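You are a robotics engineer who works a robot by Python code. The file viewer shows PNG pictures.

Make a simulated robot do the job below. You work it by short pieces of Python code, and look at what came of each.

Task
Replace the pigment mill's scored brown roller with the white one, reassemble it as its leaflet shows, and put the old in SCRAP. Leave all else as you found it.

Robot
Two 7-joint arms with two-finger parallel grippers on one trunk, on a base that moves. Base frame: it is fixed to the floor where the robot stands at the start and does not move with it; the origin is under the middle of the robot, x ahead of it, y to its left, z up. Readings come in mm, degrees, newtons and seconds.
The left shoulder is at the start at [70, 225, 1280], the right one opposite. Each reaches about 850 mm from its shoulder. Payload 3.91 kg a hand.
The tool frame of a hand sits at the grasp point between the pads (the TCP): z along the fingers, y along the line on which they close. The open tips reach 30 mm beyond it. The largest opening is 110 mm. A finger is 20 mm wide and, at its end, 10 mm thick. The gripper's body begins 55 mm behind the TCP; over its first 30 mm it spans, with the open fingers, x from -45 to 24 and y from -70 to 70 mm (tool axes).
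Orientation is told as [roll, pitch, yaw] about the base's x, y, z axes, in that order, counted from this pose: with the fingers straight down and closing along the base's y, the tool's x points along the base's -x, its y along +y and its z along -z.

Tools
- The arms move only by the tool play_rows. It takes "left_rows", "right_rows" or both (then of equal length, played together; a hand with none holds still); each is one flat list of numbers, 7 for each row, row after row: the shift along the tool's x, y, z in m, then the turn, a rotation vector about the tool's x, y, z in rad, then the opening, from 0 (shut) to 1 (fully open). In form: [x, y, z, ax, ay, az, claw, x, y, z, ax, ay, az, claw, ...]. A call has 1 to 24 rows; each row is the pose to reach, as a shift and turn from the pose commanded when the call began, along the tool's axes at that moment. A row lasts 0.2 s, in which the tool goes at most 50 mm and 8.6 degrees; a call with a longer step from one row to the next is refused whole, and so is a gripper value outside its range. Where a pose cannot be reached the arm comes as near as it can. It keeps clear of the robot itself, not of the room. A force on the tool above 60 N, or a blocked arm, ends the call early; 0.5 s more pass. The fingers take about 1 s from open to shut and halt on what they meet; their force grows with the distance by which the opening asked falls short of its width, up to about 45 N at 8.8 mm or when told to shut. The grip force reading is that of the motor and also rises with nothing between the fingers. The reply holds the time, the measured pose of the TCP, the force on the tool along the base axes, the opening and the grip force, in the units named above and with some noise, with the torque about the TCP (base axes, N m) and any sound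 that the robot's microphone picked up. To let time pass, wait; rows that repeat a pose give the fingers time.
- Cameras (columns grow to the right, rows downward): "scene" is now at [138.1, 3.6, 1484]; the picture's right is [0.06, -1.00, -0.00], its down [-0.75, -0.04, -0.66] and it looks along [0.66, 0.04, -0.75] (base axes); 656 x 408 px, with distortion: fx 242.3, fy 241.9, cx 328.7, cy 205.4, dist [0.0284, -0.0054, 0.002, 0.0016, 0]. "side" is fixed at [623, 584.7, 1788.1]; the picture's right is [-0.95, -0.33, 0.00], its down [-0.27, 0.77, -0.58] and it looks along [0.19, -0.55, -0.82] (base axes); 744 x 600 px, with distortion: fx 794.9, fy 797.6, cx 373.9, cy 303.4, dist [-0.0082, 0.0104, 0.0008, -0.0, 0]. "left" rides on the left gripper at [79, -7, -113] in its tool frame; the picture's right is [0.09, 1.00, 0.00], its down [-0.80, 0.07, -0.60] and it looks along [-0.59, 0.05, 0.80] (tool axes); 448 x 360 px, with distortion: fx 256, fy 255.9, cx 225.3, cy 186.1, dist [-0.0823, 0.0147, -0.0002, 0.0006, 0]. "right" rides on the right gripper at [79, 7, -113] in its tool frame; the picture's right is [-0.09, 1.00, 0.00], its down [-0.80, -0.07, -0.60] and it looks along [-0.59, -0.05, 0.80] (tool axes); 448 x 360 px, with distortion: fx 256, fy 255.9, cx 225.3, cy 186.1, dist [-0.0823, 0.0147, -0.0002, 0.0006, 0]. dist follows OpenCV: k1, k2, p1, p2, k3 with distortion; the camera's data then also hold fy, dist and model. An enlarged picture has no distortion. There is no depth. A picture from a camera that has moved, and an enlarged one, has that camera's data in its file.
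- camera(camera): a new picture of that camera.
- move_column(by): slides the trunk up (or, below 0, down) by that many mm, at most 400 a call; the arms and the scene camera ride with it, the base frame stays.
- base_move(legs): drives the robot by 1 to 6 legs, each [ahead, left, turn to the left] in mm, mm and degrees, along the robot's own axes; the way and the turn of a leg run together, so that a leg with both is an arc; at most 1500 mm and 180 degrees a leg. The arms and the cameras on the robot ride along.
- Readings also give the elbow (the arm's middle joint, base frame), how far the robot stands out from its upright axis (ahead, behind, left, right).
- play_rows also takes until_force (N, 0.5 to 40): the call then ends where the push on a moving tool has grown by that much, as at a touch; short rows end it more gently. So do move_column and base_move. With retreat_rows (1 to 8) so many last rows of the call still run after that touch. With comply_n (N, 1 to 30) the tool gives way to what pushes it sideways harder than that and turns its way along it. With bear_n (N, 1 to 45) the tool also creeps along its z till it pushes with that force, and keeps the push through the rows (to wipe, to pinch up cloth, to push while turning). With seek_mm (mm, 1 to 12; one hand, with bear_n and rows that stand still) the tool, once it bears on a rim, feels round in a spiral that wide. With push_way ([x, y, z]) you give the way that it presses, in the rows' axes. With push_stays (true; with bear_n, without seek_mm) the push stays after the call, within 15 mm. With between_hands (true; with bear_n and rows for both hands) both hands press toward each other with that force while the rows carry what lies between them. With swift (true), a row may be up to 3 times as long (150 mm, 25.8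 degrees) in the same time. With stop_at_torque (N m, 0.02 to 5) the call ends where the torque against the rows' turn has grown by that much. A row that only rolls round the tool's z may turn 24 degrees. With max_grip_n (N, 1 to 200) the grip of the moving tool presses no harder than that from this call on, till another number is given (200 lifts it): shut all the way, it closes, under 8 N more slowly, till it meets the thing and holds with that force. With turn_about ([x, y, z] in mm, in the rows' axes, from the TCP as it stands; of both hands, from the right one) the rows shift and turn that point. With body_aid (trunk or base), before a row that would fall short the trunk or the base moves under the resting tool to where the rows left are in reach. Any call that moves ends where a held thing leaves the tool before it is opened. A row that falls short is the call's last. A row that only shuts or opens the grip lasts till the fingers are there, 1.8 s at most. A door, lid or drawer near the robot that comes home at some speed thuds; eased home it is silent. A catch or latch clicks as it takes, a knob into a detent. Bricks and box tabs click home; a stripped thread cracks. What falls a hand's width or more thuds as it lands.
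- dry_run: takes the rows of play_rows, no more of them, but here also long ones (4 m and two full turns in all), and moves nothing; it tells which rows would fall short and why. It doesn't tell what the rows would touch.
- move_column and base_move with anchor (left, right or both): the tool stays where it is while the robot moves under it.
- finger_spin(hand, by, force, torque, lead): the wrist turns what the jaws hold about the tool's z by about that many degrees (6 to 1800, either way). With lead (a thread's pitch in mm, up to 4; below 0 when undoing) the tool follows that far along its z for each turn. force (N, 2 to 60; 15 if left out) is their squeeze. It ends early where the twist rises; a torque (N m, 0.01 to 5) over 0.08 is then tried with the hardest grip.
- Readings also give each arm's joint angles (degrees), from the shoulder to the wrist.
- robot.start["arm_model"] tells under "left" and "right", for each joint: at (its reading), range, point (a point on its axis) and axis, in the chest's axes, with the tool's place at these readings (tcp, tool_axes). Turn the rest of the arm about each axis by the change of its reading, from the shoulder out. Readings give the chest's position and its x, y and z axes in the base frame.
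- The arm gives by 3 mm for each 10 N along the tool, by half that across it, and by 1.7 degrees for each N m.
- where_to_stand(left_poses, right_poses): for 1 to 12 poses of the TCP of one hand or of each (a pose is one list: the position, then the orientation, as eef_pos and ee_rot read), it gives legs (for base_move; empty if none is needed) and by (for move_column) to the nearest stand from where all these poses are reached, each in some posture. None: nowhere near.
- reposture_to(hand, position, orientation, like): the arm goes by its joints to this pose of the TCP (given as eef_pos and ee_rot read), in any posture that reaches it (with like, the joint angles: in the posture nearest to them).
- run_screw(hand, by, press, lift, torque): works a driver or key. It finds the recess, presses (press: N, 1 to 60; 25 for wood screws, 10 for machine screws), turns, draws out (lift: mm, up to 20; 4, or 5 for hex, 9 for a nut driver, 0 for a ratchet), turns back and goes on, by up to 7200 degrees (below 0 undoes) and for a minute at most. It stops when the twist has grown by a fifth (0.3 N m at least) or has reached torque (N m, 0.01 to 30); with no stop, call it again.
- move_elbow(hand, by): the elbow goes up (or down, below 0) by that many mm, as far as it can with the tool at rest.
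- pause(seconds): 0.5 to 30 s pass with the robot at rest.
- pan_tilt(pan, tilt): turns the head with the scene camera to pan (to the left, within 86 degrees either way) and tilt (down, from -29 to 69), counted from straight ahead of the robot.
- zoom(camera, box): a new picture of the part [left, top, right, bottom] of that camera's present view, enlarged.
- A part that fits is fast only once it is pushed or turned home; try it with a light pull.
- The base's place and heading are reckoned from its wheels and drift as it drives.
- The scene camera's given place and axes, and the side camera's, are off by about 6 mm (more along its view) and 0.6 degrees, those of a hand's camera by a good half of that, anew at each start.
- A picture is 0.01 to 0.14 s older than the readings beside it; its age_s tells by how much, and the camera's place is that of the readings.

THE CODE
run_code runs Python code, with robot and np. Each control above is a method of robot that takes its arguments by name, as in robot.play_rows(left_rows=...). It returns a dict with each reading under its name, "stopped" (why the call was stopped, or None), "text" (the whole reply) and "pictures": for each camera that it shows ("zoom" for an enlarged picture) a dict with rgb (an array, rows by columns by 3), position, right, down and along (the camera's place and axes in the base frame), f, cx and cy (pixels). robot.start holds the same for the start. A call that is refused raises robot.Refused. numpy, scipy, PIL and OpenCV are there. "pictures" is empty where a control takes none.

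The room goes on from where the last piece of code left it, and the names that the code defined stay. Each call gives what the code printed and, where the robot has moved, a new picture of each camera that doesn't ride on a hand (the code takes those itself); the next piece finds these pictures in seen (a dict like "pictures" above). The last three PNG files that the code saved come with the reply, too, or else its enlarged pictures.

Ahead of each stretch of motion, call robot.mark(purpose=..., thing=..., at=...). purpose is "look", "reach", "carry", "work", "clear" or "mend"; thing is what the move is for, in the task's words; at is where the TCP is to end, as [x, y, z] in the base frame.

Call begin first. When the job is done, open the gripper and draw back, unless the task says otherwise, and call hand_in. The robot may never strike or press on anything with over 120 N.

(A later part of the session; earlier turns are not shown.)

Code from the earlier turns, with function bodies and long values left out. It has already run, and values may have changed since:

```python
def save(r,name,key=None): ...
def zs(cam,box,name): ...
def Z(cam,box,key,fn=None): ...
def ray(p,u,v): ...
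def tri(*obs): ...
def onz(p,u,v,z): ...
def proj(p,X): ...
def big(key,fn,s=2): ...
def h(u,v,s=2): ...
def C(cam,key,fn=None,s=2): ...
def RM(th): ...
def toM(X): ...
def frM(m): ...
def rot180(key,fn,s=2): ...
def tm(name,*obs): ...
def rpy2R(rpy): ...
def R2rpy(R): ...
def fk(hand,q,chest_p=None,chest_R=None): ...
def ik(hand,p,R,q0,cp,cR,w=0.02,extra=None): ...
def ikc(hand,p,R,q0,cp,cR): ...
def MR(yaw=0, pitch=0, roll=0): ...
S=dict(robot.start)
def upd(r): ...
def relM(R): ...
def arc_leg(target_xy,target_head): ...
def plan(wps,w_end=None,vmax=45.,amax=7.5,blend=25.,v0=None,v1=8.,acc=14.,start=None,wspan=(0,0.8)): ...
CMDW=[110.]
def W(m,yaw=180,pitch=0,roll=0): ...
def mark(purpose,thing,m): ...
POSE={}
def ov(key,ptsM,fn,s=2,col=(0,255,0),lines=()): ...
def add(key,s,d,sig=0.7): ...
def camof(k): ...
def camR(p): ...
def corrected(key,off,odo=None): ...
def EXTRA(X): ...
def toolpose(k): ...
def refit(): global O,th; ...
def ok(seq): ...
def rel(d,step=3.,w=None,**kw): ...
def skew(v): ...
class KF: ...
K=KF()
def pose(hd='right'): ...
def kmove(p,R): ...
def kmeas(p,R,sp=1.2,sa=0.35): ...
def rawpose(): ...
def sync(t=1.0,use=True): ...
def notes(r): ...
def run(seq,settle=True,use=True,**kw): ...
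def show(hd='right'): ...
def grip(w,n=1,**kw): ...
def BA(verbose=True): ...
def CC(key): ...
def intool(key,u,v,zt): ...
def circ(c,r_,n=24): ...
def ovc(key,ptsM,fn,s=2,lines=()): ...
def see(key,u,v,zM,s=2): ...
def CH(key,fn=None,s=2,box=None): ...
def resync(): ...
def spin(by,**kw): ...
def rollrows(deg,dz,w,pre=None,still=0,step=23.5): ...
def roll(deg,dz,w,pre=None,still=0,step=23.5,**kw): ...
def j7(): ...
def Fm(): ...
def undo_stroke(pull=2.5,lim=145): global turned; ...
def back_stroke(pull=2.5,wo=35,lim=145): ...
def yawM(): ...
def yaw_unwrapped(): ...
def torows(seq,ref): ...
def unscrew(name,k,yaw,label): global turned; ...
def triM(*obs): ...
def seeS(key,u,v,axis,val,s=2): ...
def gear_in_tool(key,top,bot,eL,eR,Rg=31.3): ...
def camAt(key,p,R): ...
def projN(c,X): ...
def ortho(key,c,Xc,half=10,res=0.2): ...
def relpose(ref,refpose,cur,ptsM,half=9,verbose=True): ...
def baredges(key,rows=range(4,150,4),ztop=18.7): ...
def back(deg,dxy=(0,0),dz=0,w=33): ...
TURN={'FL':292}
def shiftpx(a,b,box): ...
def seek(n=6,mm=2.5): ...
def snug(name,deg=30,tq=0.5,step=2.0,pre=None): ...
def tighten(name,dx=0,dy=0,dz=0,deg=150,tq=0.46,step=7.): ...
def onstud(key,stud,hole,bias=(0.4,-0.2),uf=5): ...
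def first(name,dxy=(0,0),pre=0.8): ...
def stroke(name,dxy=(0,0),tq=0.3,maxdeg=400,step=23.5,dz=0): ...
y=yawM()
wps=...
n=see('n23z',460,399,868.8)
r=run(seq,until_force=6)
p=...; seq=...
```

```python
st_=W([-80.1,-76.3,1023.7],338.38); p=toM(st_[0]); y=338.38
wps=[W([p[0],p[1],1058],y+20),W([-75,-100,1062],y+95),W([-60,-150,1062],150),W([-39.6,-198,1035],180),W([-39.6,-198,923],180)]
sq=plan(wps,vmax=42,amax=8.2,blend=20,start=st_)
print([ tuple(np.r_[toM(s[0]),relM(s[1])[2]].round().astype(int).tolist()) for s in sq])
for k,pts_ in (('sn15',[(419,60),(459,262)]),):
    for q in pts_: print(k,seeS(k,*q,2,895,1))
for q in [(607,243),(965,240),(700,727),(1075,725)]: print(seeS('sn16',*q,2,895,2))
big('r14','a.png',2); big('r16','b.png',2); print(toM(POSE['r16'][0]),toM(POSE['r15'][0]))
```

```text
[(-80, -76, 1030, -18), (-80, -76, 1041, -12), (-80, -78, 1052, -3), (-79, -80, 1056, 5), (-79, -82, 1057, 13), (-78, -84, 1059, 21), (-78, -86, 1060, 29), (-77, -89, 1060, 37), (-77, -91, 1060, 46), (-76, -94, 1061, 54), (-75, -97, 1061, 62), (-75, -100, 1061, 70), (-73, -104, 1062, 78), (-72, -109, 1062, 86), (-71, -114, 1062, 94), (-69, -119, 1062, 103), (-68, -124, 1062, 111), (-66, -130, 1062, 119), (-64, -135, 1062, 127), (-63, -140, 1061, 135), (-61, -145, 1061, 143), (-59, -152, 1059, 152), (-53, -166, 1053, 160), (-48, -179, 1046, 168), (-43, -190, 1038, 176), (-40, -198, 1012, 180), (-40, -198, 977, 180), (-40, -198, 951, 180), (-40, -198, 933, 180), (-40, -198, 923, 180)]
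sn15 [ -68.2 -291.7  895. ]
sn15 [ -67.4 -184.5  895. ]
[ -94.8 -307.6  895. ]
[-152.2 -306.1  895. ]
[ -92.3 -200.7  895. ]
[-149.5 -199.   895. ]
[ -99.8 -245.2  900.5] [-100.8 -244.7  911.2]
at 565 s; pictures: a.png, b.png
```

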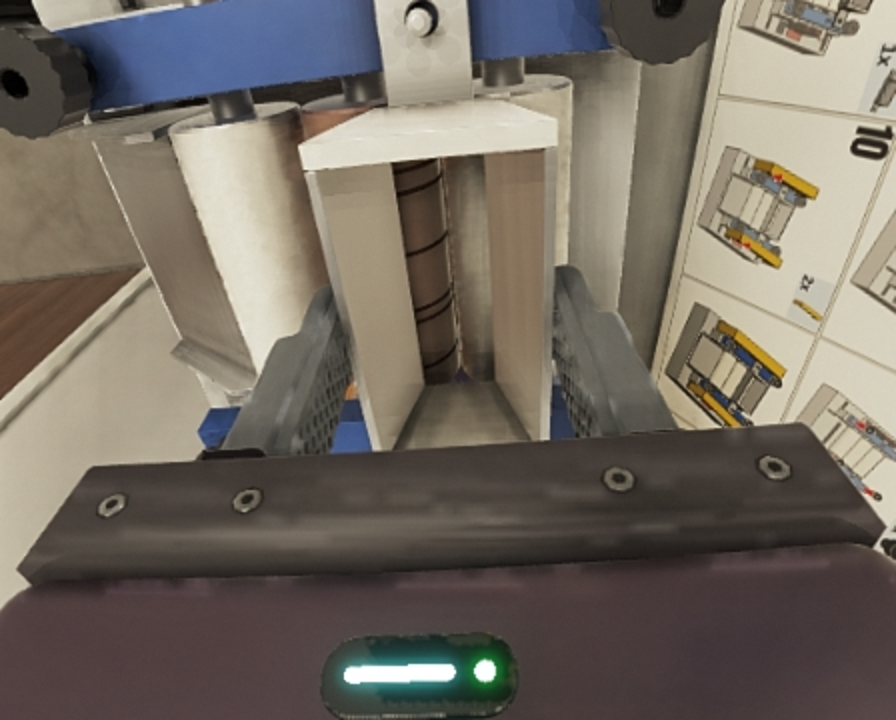

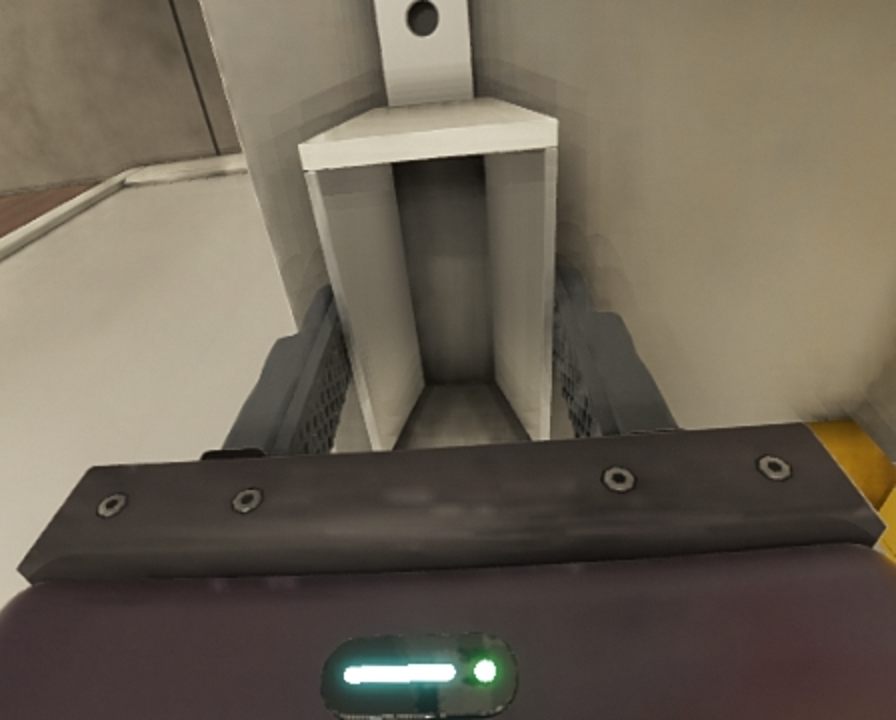

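```python
r=onstud('n25z',(447,302),(442,598),bias=(0.2,-0.4))
CH('n26z','n26z.png',2,box=[165,85,285,181]); Z('side',[430,150,610,250],'sn17'); big('sn17','sn17.png',1)
```

```text
stud [ 79.1 -76.6 994.5] hole [  79.   -76.8 1052.5] move [ 0.2 -0.2]
t 568.1 cmd [  79.7  -76.1 1027. ] [  0.   0. -96.] raw [  78.4  -75.8 1030. ] [  0.1   0.1 -95.8] cam [  78.6  -76.2 1029.8] 
   F [-0.3  2.6  4.6] Tq [0.02, 0.1, -0.05] w 24.2 g 44.7 q [ -10.  131.  -50.   92.  -27.   38. -125.] elb [-175.  -35. 1469.]
at 568 s; pictures: scene, side, n26z.png, sn17.png
```

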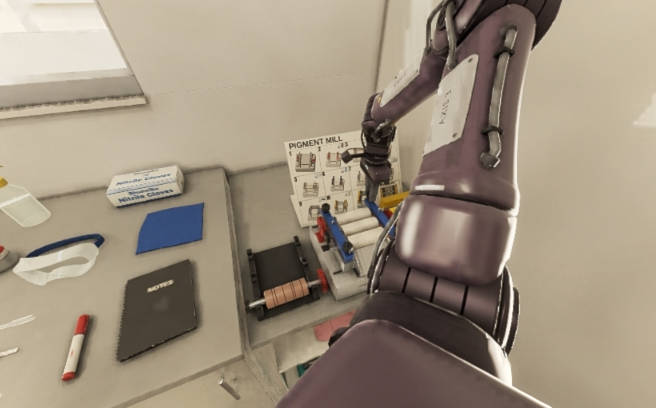

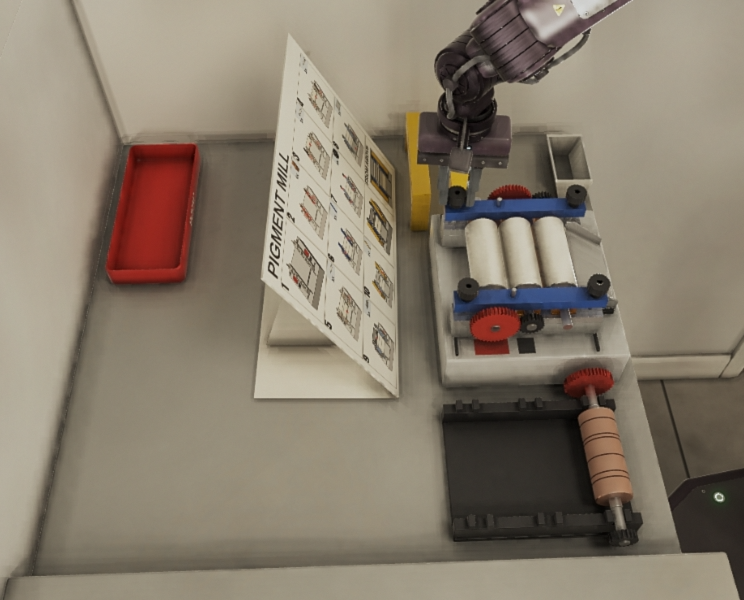

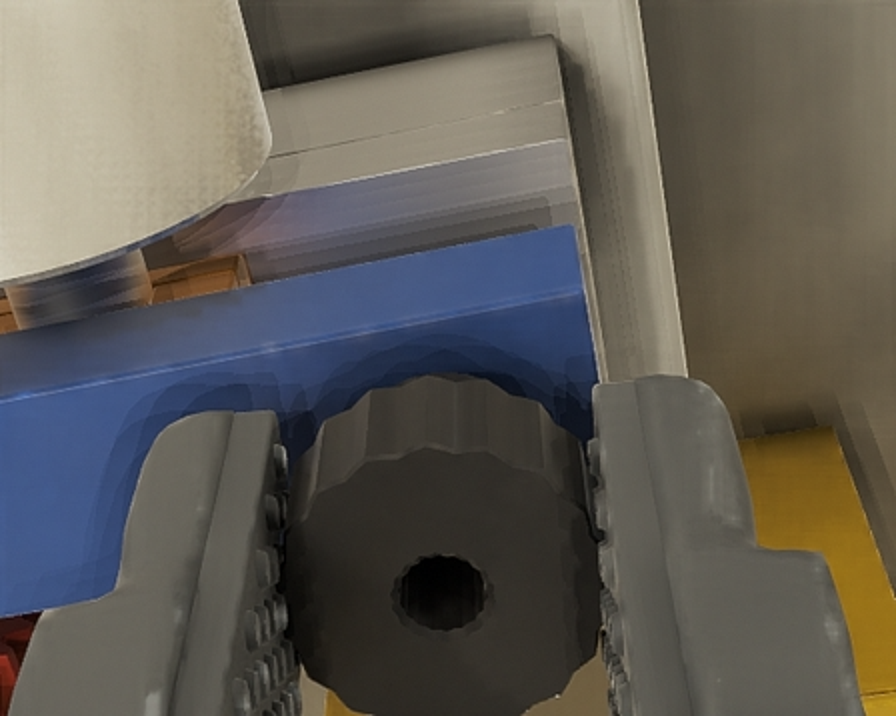

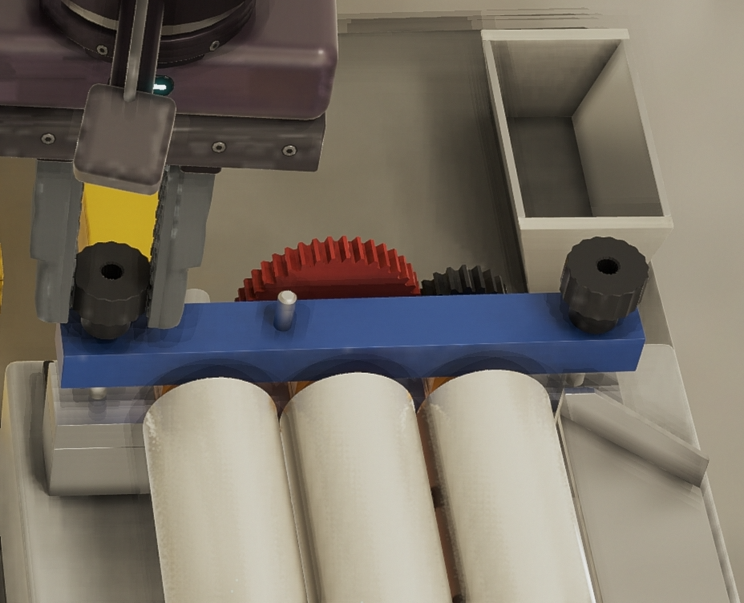

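```python
mark('work','back right thumb nut',[79.6,-75.8,1024])
r=first('BR',(0,0.3),pre=0.0)
for i in range(4):
    if r['stopped']: break
    r=stroke('BR',dz=1.3 if i==0 else 0,step=23.5 if i<3 else 18)
show(); Z('side',[430,150,610,250],'sn18'); big('sn18','sn18.png',1); print(shiftpx('sn17','sn18',(600,300,660,380)))
```

```text
BR 277.2 None F [-2.8 -0.1  6.8] Tz 0.01 j7 125.7
BR turned 266 tot 1.51 stop None F [-4.   0.6  1. ] Tz 0.04 w 24.4 z 1025.9 j7 118.6
BR turned 268 tot 2.25 stop None F [-2.2  1.6 -0.2] Tz 0.01 w 24.2 z 1024.6 j7 119.4
BR turned 268 tot 3.0 stop None F [-1.9  0.6  0.3] Tz 0.0 w 23.5 z 1023.9 j7 119.9
BR turned 268 tot 3.74 stop None F [-2.1  2.1 -0.5] Tz 0.02 w 23.3 z 1024.8 j7 120.5
t 601.0 cmd [  79.7  -75.8 1024.6] [ 0.   0.  -7.6] raw [  78.6  -75.2 1024.8] [-0.2  0.1 -7.7] cam [  78.6  -76.2 1029.8] 
   F [-2.1  2.1 -0.5] Tq [0.02, -0.06, 0.02] w 23.3 g 44.4 q [ 34. 108. -54.  84. -73.  17. 120.] elb [-203. -119. 1362.]
(0.0, 0.0, 1.0)
at 601 s; pictures: scene, side, sn18.png
```

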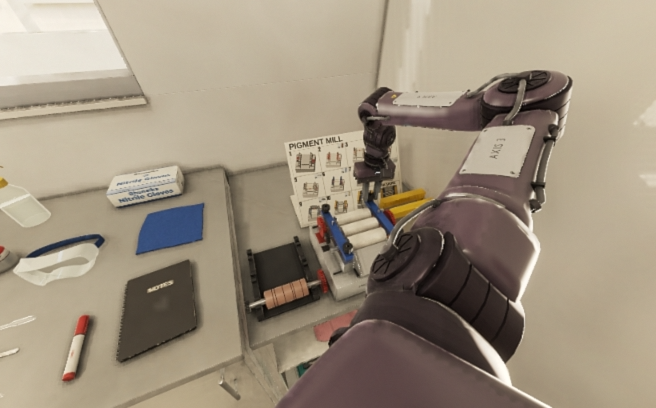

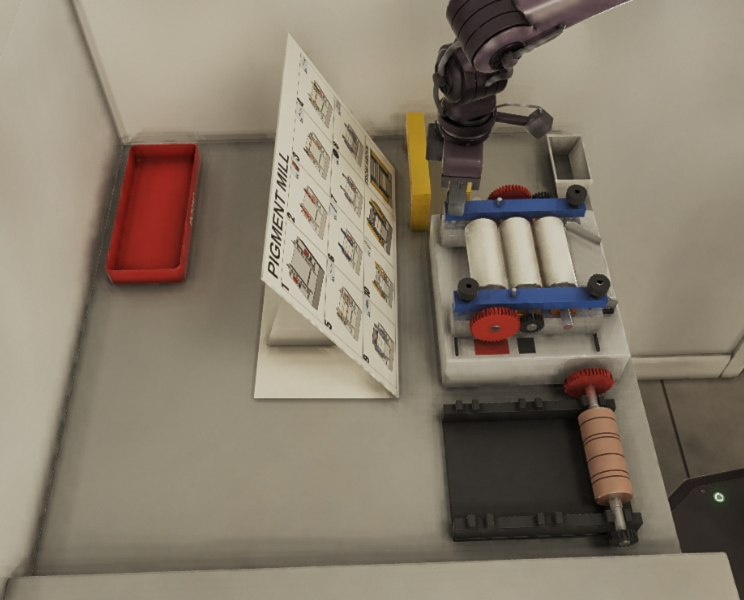

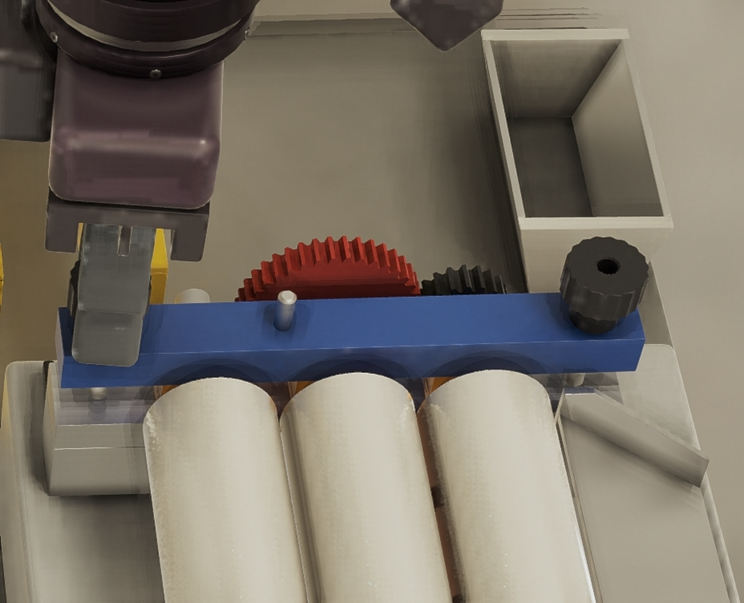

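```python
def laststroke(name,steps,tq=0.42,dxy=(0,0),bk=None):
    r=back(j7()+148 if bk is None else bk,dxy)
    if r['stopped']: return r
    y0=yawM(); rows=[0,0,0,0,0,0,0]; a=0
    for s_ in steps: a+=s_; rows+=[0,0,a/360/1000,0,0,np.radians(a),0]
    r=upd(robot.play_rows(right_rows=[float(x) for x in rows],stop_at_torque=tq)); CMDW[0]=0; notes(r)
    if r['stopped']: resync(); t=(y0-yawM())%360
    else: kmove(K.p+K.R[:,2]*a/360,K.R@RM(np.radians(a))); t=a
    TURN[name]+=t; print(name,'turned',round(t),'tot',round(TURN[name]/360,2),'Tq',r['right_torque'],'w',r['right_width']); return r
r=laststroke('BR',[20,20,20,18,15,12,10]+[8]*6+[7]*10,dxy=(-0.2,0.2))
show(); Z('side',[430,150,610,250],'sn19'); big('sn19','sn19.png',1); print(shiftpx('sn17','sn19',(600,300,660,380)),shiftpx('sn17','sn19',(265,285,310,340)))
CH('n27z','n27z.png',2,box=[165,85,285,181])
```

```text
NOTE ['stopped in row 20 (right hand): the torque grew by the amount asked; the commanded pose is now the measured one']
BR turned 195 tot 4.28 Tq [0.02, -0.22, -0.27] w 22.9
t 611.6 cmd [  79.4  -75.5 1023.2] [ 0.1  0.  65.8] raw [  78.6  -74.9 1023.4] [ 0.3  0.1 65.8] cam [  79.9  -75.8 1023.1] 
   F [-2.3 -0.9  0.5] Tq [-0.06, -0.21, -0.27] w 22.9 g 45.1 q [ 22. 112. -49.  85. -66.  22.  50.] elb [-201. -109. 1387.]
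(0.0, -0.4, 1.0) (-0.2, 0.8, 0.99)
at 612 s; pictures: scene, side, sn19.png, n27z.png
```

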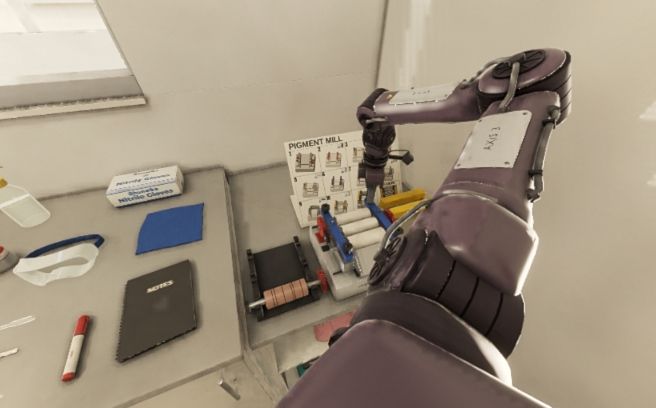

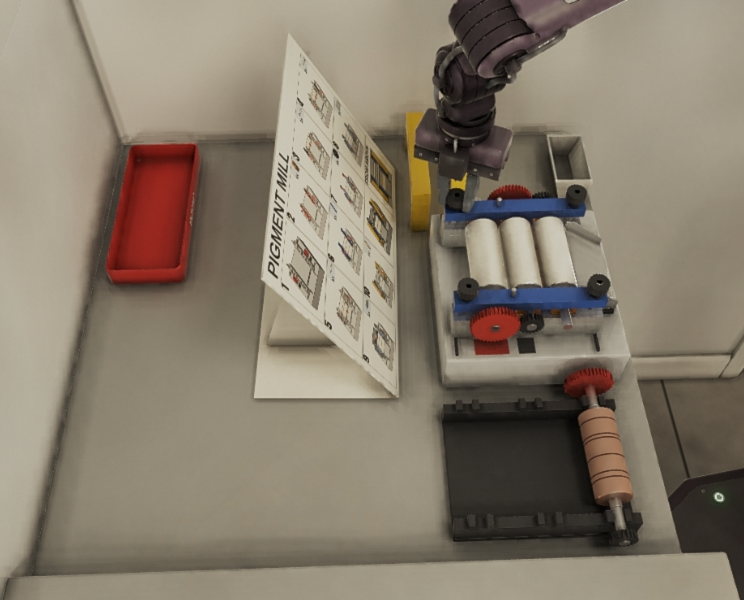

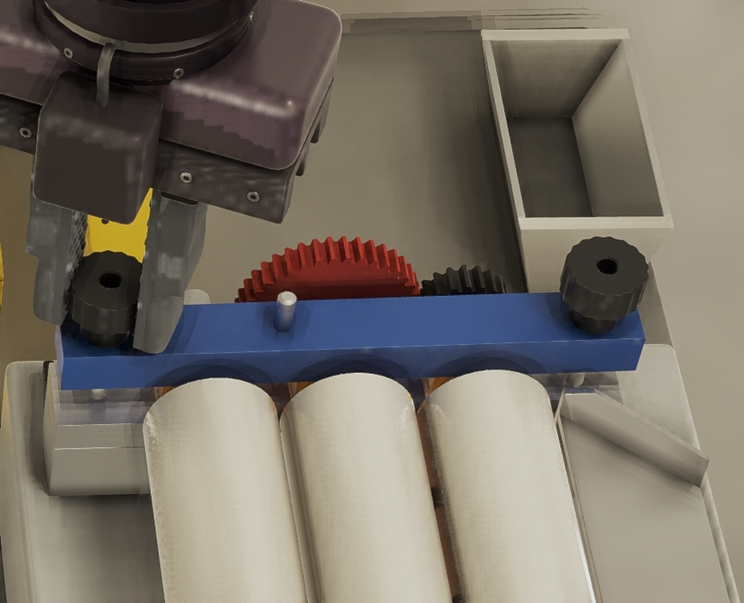

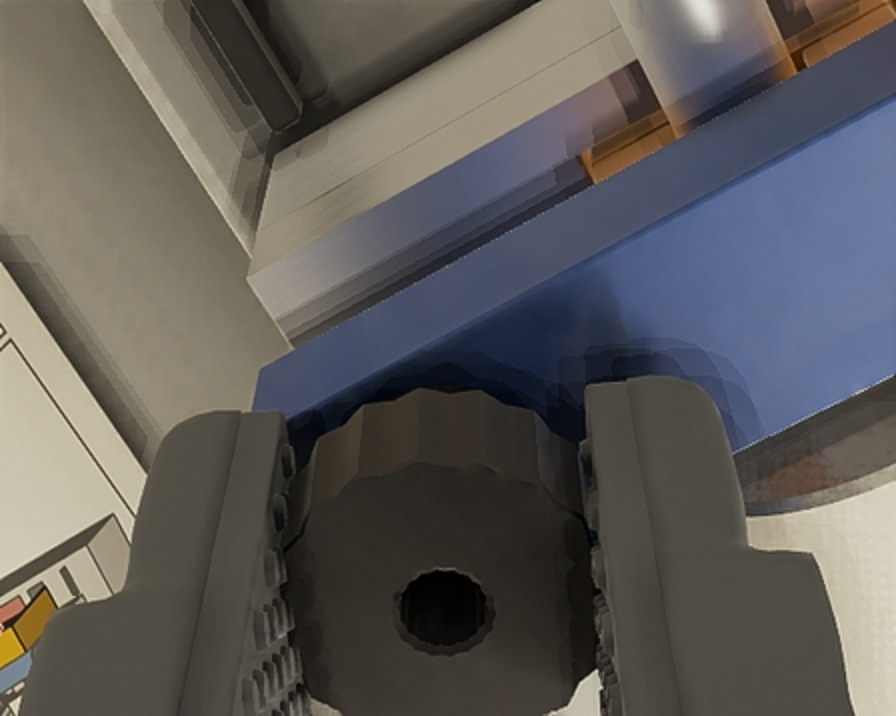

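```python
mark('clear','back right thumb nut',[79.4,-75.5,1058])
grip(36)
y=yawM(); p=toM(pose()[0])
seq=plan([W([p[0],p[1],1060],y+10),W([-80.2,-76,1060],183),W([-80.2,-76,1024],190)],vmax=40,amax=8.2,blend=[14,14],v1=6)
print(len(seq))
if ok(seq):
    mark('reach','front right thumb nut',[-80.2,-76,1024])
    run(seq[:-3],settle=False); r=run(seq[-3:],until_force=6); print(r['stopped'])
    show(); CH('n28z','n28z.png',2,box=[165,85,285,181]); CH('n28','n28.png',2)
```

```text
meanF [-0.4 -0.6  0.2]
18
None
t 618.0 cmd [ -80.4  -76.8 1024.1] [   0.    -0.  -169.8] raw [ -80.4  -77.  1024.5] [  -0.1   -0.3 -169.5] cam [ -81.5  -77.5 1024. ] 
   F [-0.8 -0.1  0.8] Tq [0.0, 0.01, 0.0] w 35.8 g 0.0 q [ 31. 139. -75. 122. -43.  20. -64.] elb [-308. -102. 1479.]
at 618 s; pictures: scene, side, n28z.png, n28.png
```

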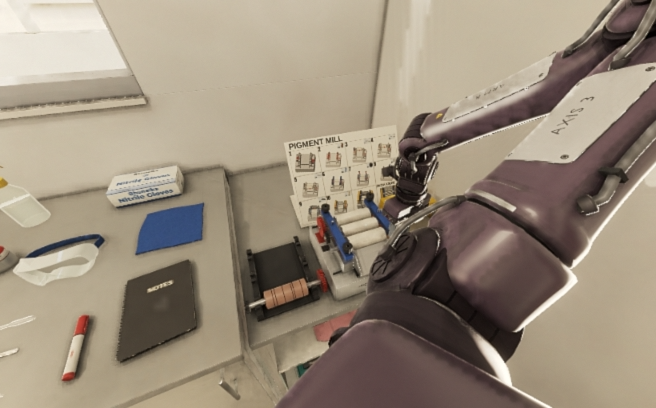

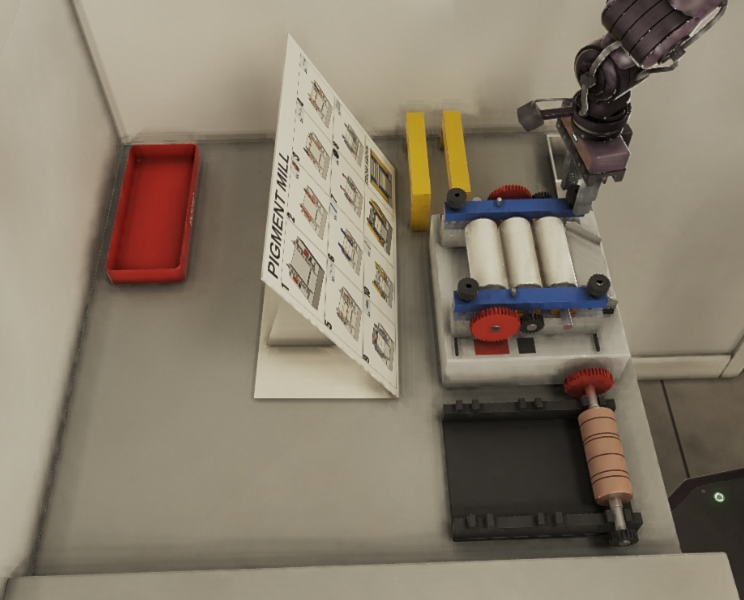

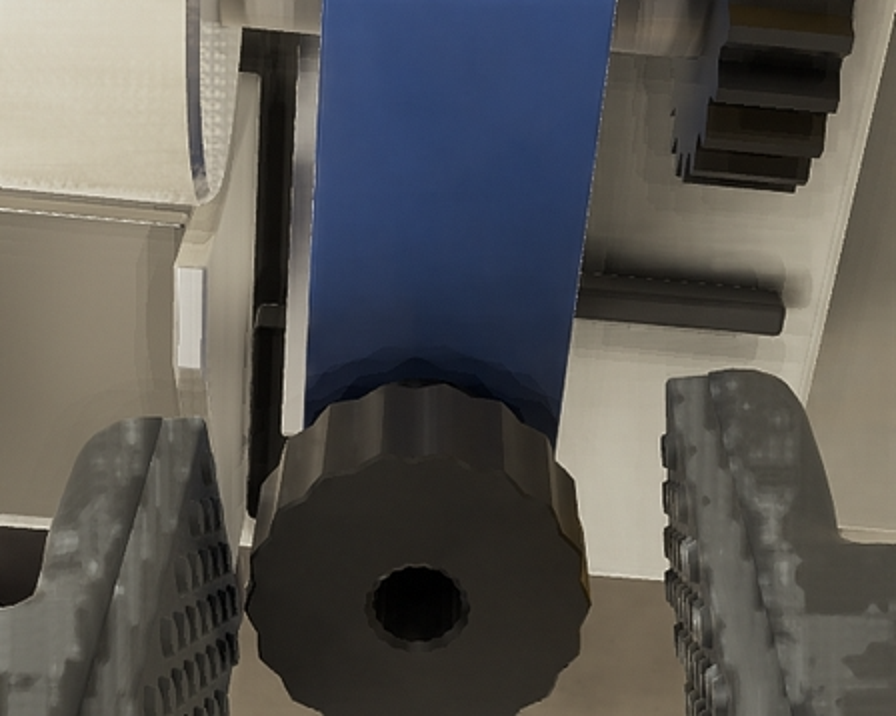

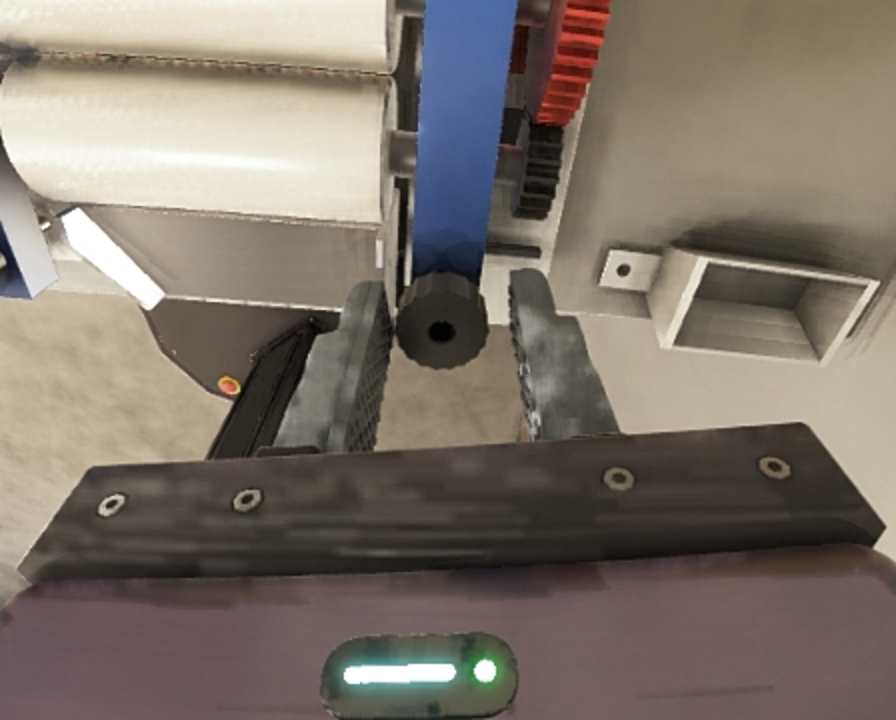

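```python
mark('work','front right thumb nut',[-80.4,-75,1024])
r=tighten('FR',dy=-1.85,deg=66,tq=0.46,step=3.)
show(); CH('n29z','n29z.png',2,box=[165,85,285,181]); Z('side',[430,150,610,250],'sn20'); big('sn20','sn20.png',1)
print(shiftpx('sn17','sn20',(265,285,310,340)))
```

```text
closed 23.8 [0.2, 0.0, 0.8] [-0.01, -0.05, 0.01]
NOTE ['stopped in row 5 (right hand): the torque grew by the amount asked; the commanded pose is now the measured one']
FR snug 11.1 tot 4.03 stopped in row 5 (right hand): the torque grew by the amount asked; the commanded pose is now the measured one Tq [-0.1, -0.1, -0.28] F [-0.9, 0.0, -0.3] w 23.0
t 620.7 cmd [ -81.   -75.  1024.1] [  0.   -0.1 179.1] raw [ -81.6  -74.7 1024.6] [  0.1  -0.3 179.2] cam [ -81.4  -75.6 1023.7] 
   F [-0.8  0.3 -0.3] Tq [-0.13, -0.06, -0.28] w 23.0 g 44.8 q [ 32. 139. -75. 122. -45.  19. -52.] elb [-311. -106. 1473.]
(-0.2, 0.8, 0.99)
at 621 s; pictures: scene, side, n29z.png, sn20.png
```

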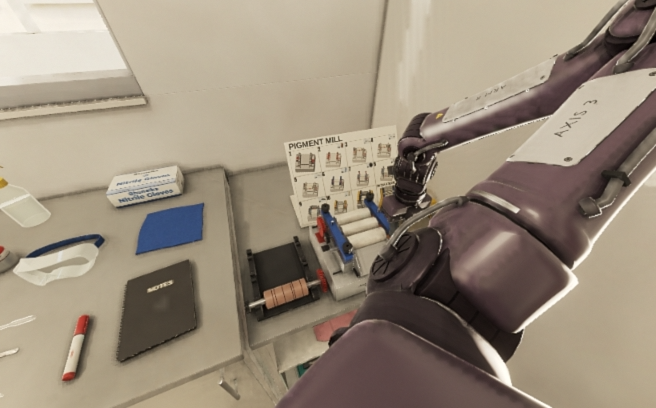

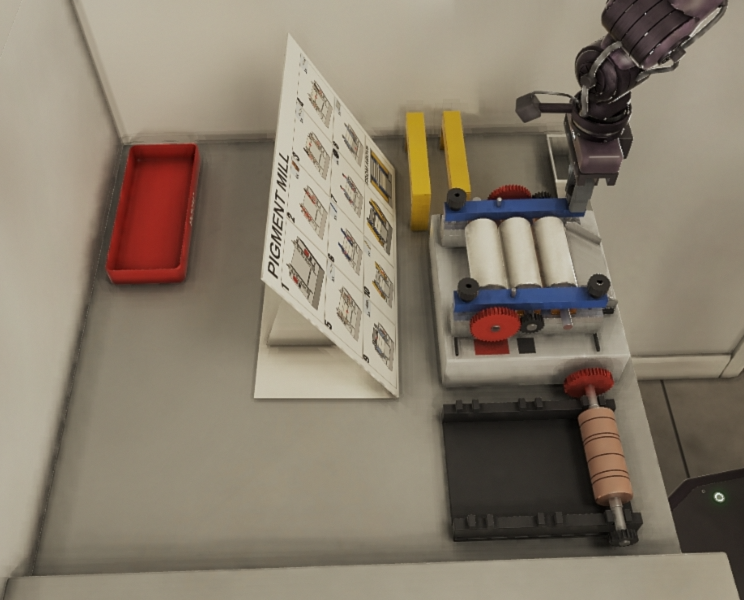

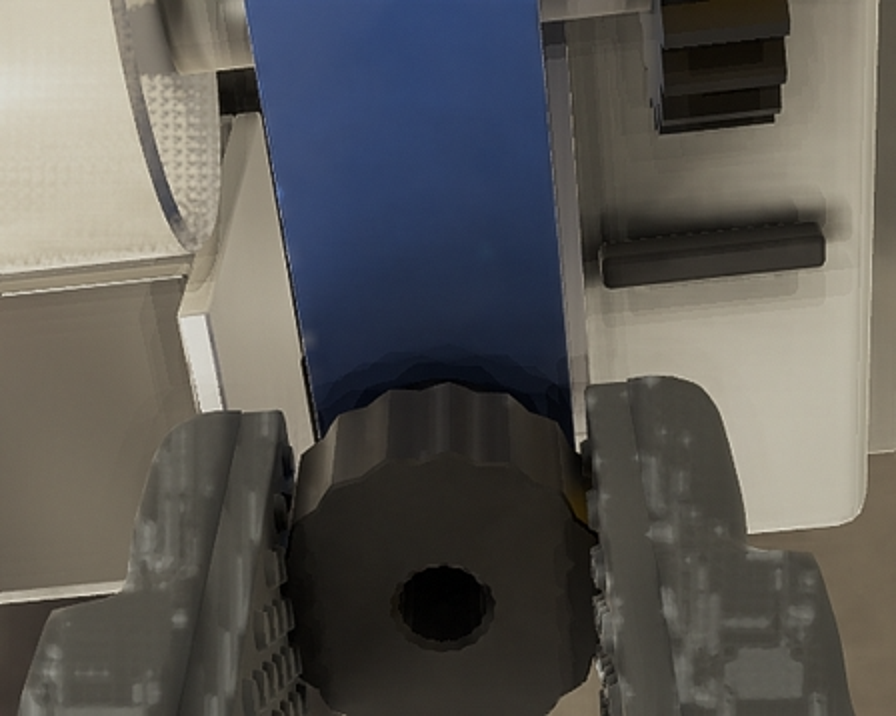

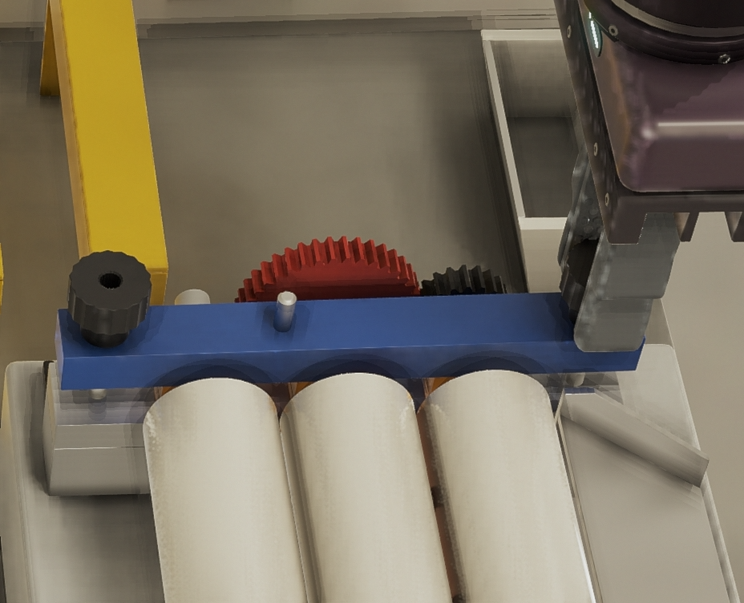

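```python
print(see('n28',623,269,850))
mark('clear','front right thumb nut',[-81,-75,1058])
grip(36)
p=toM(pose()[0]); y=yawM()
seq=plan([W([p[0],p[1],1058],y+6),W([-120,-245,1050],255),W([-125.9,-260.9,985],269.1),W([-125.9,-260.9,936],269.1)],w_end=76,vmax=42,amax=8.2,blend=[14,30,15],wspan=(0.2,0.7))
print(len(seq))
if ok(seq):
    mark('reach','hopper',[-125.9,-260.9,900.8])
    run(seq); show(); CH('h1','h1.png',2); big('r13','a.png',2); print(toM(POSE['r13'][0]))
```

```text
[-124.7 -184.3  850. ]
meanF [-0.8 -0.1 -0.3]
15
t 625.0 cmd [-125.6 -261.1  936.1] [ -0.    0.  -90.8] raw [-126.6 -260.5  937. ] [ -0.3   0.1 -90.6] cam [-124.8 -262.4  935.7] 
   F [ 0.6 -0.4 -0.1] Tq [0.03, -0.02, -0.03] w 76.0 g 0.1 q [  25.  126. -108.   94.  -12.   28. -156.] elb [-257. -116. 1428.]
[  24.1    0.2 1075.7]
at 625 s; pictures: scene, side, h1.png, a.png
```

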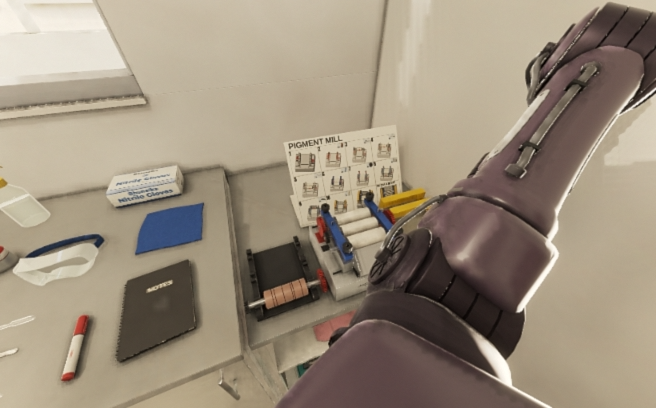

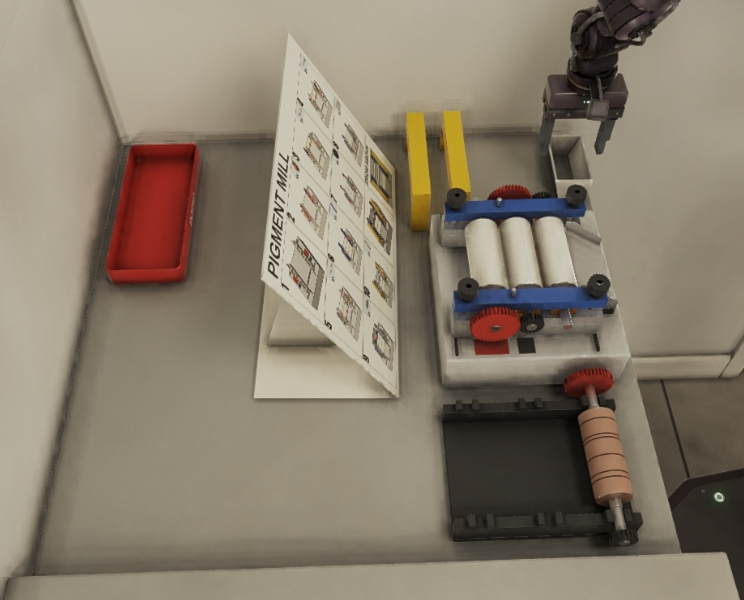

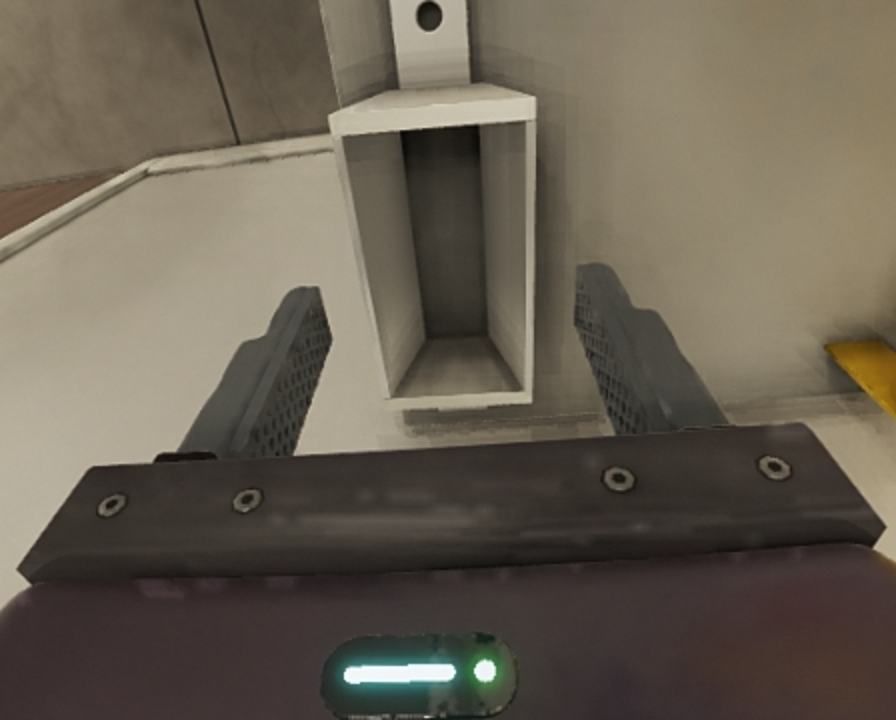

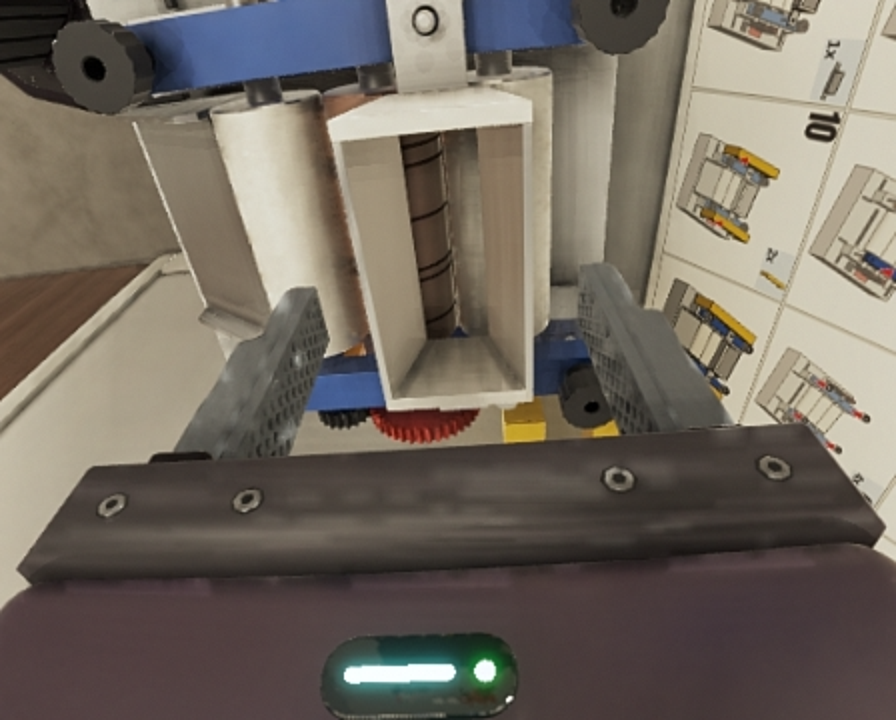

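```python
def intool(key,u,v,depth,s=2):
    p0,R_=POSE[key]; c,d=ray(CC(key),*h(u,v,s)); c=R_.T@(c-p0); d=R_.T@d; return c+d*(depth-c[2])/d[2]
a=intool('r16',423,19,900.8-850); b=intool('h1',429,16,936.1-850); print(a,b)
for dr in (3,0,-3):
    print(dr,[intool('r16',*q,dr)[:2].round(1) for q in [(299,146),(557,121)]],[intool('h1',*q,dr+35.3)[:2].round(1) for q in [(329,116),(536,99),(385,408),(533,403)]])
```

```text
[75.4 -0.2 50.8] [75.7 -0.  86.1]
3 [array([ 56.1, -25.8]), array([56. , 26.9])] [array([ 56.1, -26.8]), array([55.2, 27.5]), array([-44.8, -28.5]), array([-47.2,  26.7])]
0 [array([ 56.7, -24.9]), array([56.6, 26.4])] [array([ 56.5, -26.1]), array([55.6, 27.1]), array([-42.3, -27.8]), array([-44.6,  26.3])]
-3 [array([ 57.2, -24. ]), array([57.2, 25.9])] [array([ 56.9, -25.4]), array([56.1, 26.7]), array([-39.8, -27. ]), array([-42.1,  25.9])]
at 625 s; pictures: none, as the robot has not moved
```

```python
p=toM(pose()[0])
seq=plan([W([p[0]-0.1,p[1]+0.3,900.8],269.2)],vmax=14,v1=5)
r=run(seq,until_force=6); print(r['stopped'])
if not r['stopped']:
    grip(0,max_grip_n=30); show(); CH('h2','h2.png',2)
    p=toM(pose()[0])
    seq=plan([W([p[0],p[1],1000],269.2),W([-95,-205,1095],270),W([22.3,0,1095],270),W([22.3,0,1064],270)],vmax=42,blend=[25,35,16],v0=8)
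    print(len(seq))
    if 40<S['right_width']<60 and ok(seq):
        mark('carry','hopper',[22.3,0,1039.8])
        run(seq); show(); CH('h3','h3.png',2); Z('side',[440,170,630,350],'sh1'); big('sh1','sh1.png',2)
```

```text
None
meanF [ 0.1 -0.1  0.3]
t 628.1 cmd [-125.4 -261.1  901. ] [ -0.    0.  -90.7] raw [-126.7 -260.8  901.2] [ -0.2   0.  -90.7] cam [-124.9 -261.7  901.9] 
   F [-1.   0.1  1.9] Tq [-0.12, -0.0, 0.02] w 57.4 g 26.0 q [  27.  120. -111.   91.   -9.   25. -155.] elb [-242. -127. 1405.]
14
t 632.0 cmd [  22.3   -0.1 1063.9] [  0.   0. -90.] raw [  21.    -0.2 1064.7] [  0.1   0.1 -90.2] cam [  22.2   -0.6 1062.8] 
   F [-0.9 -0.5 -0.9] Tq [-0.05, 0.01, 0.01] w 57.4 g 26.3 q [  18.  128.  -46.  110.  -56.   26. -133.] elb [-233.  -92. 1456.]
at 632 s; pictures: scene, side, h2.png, h3.png, sh1.png
```

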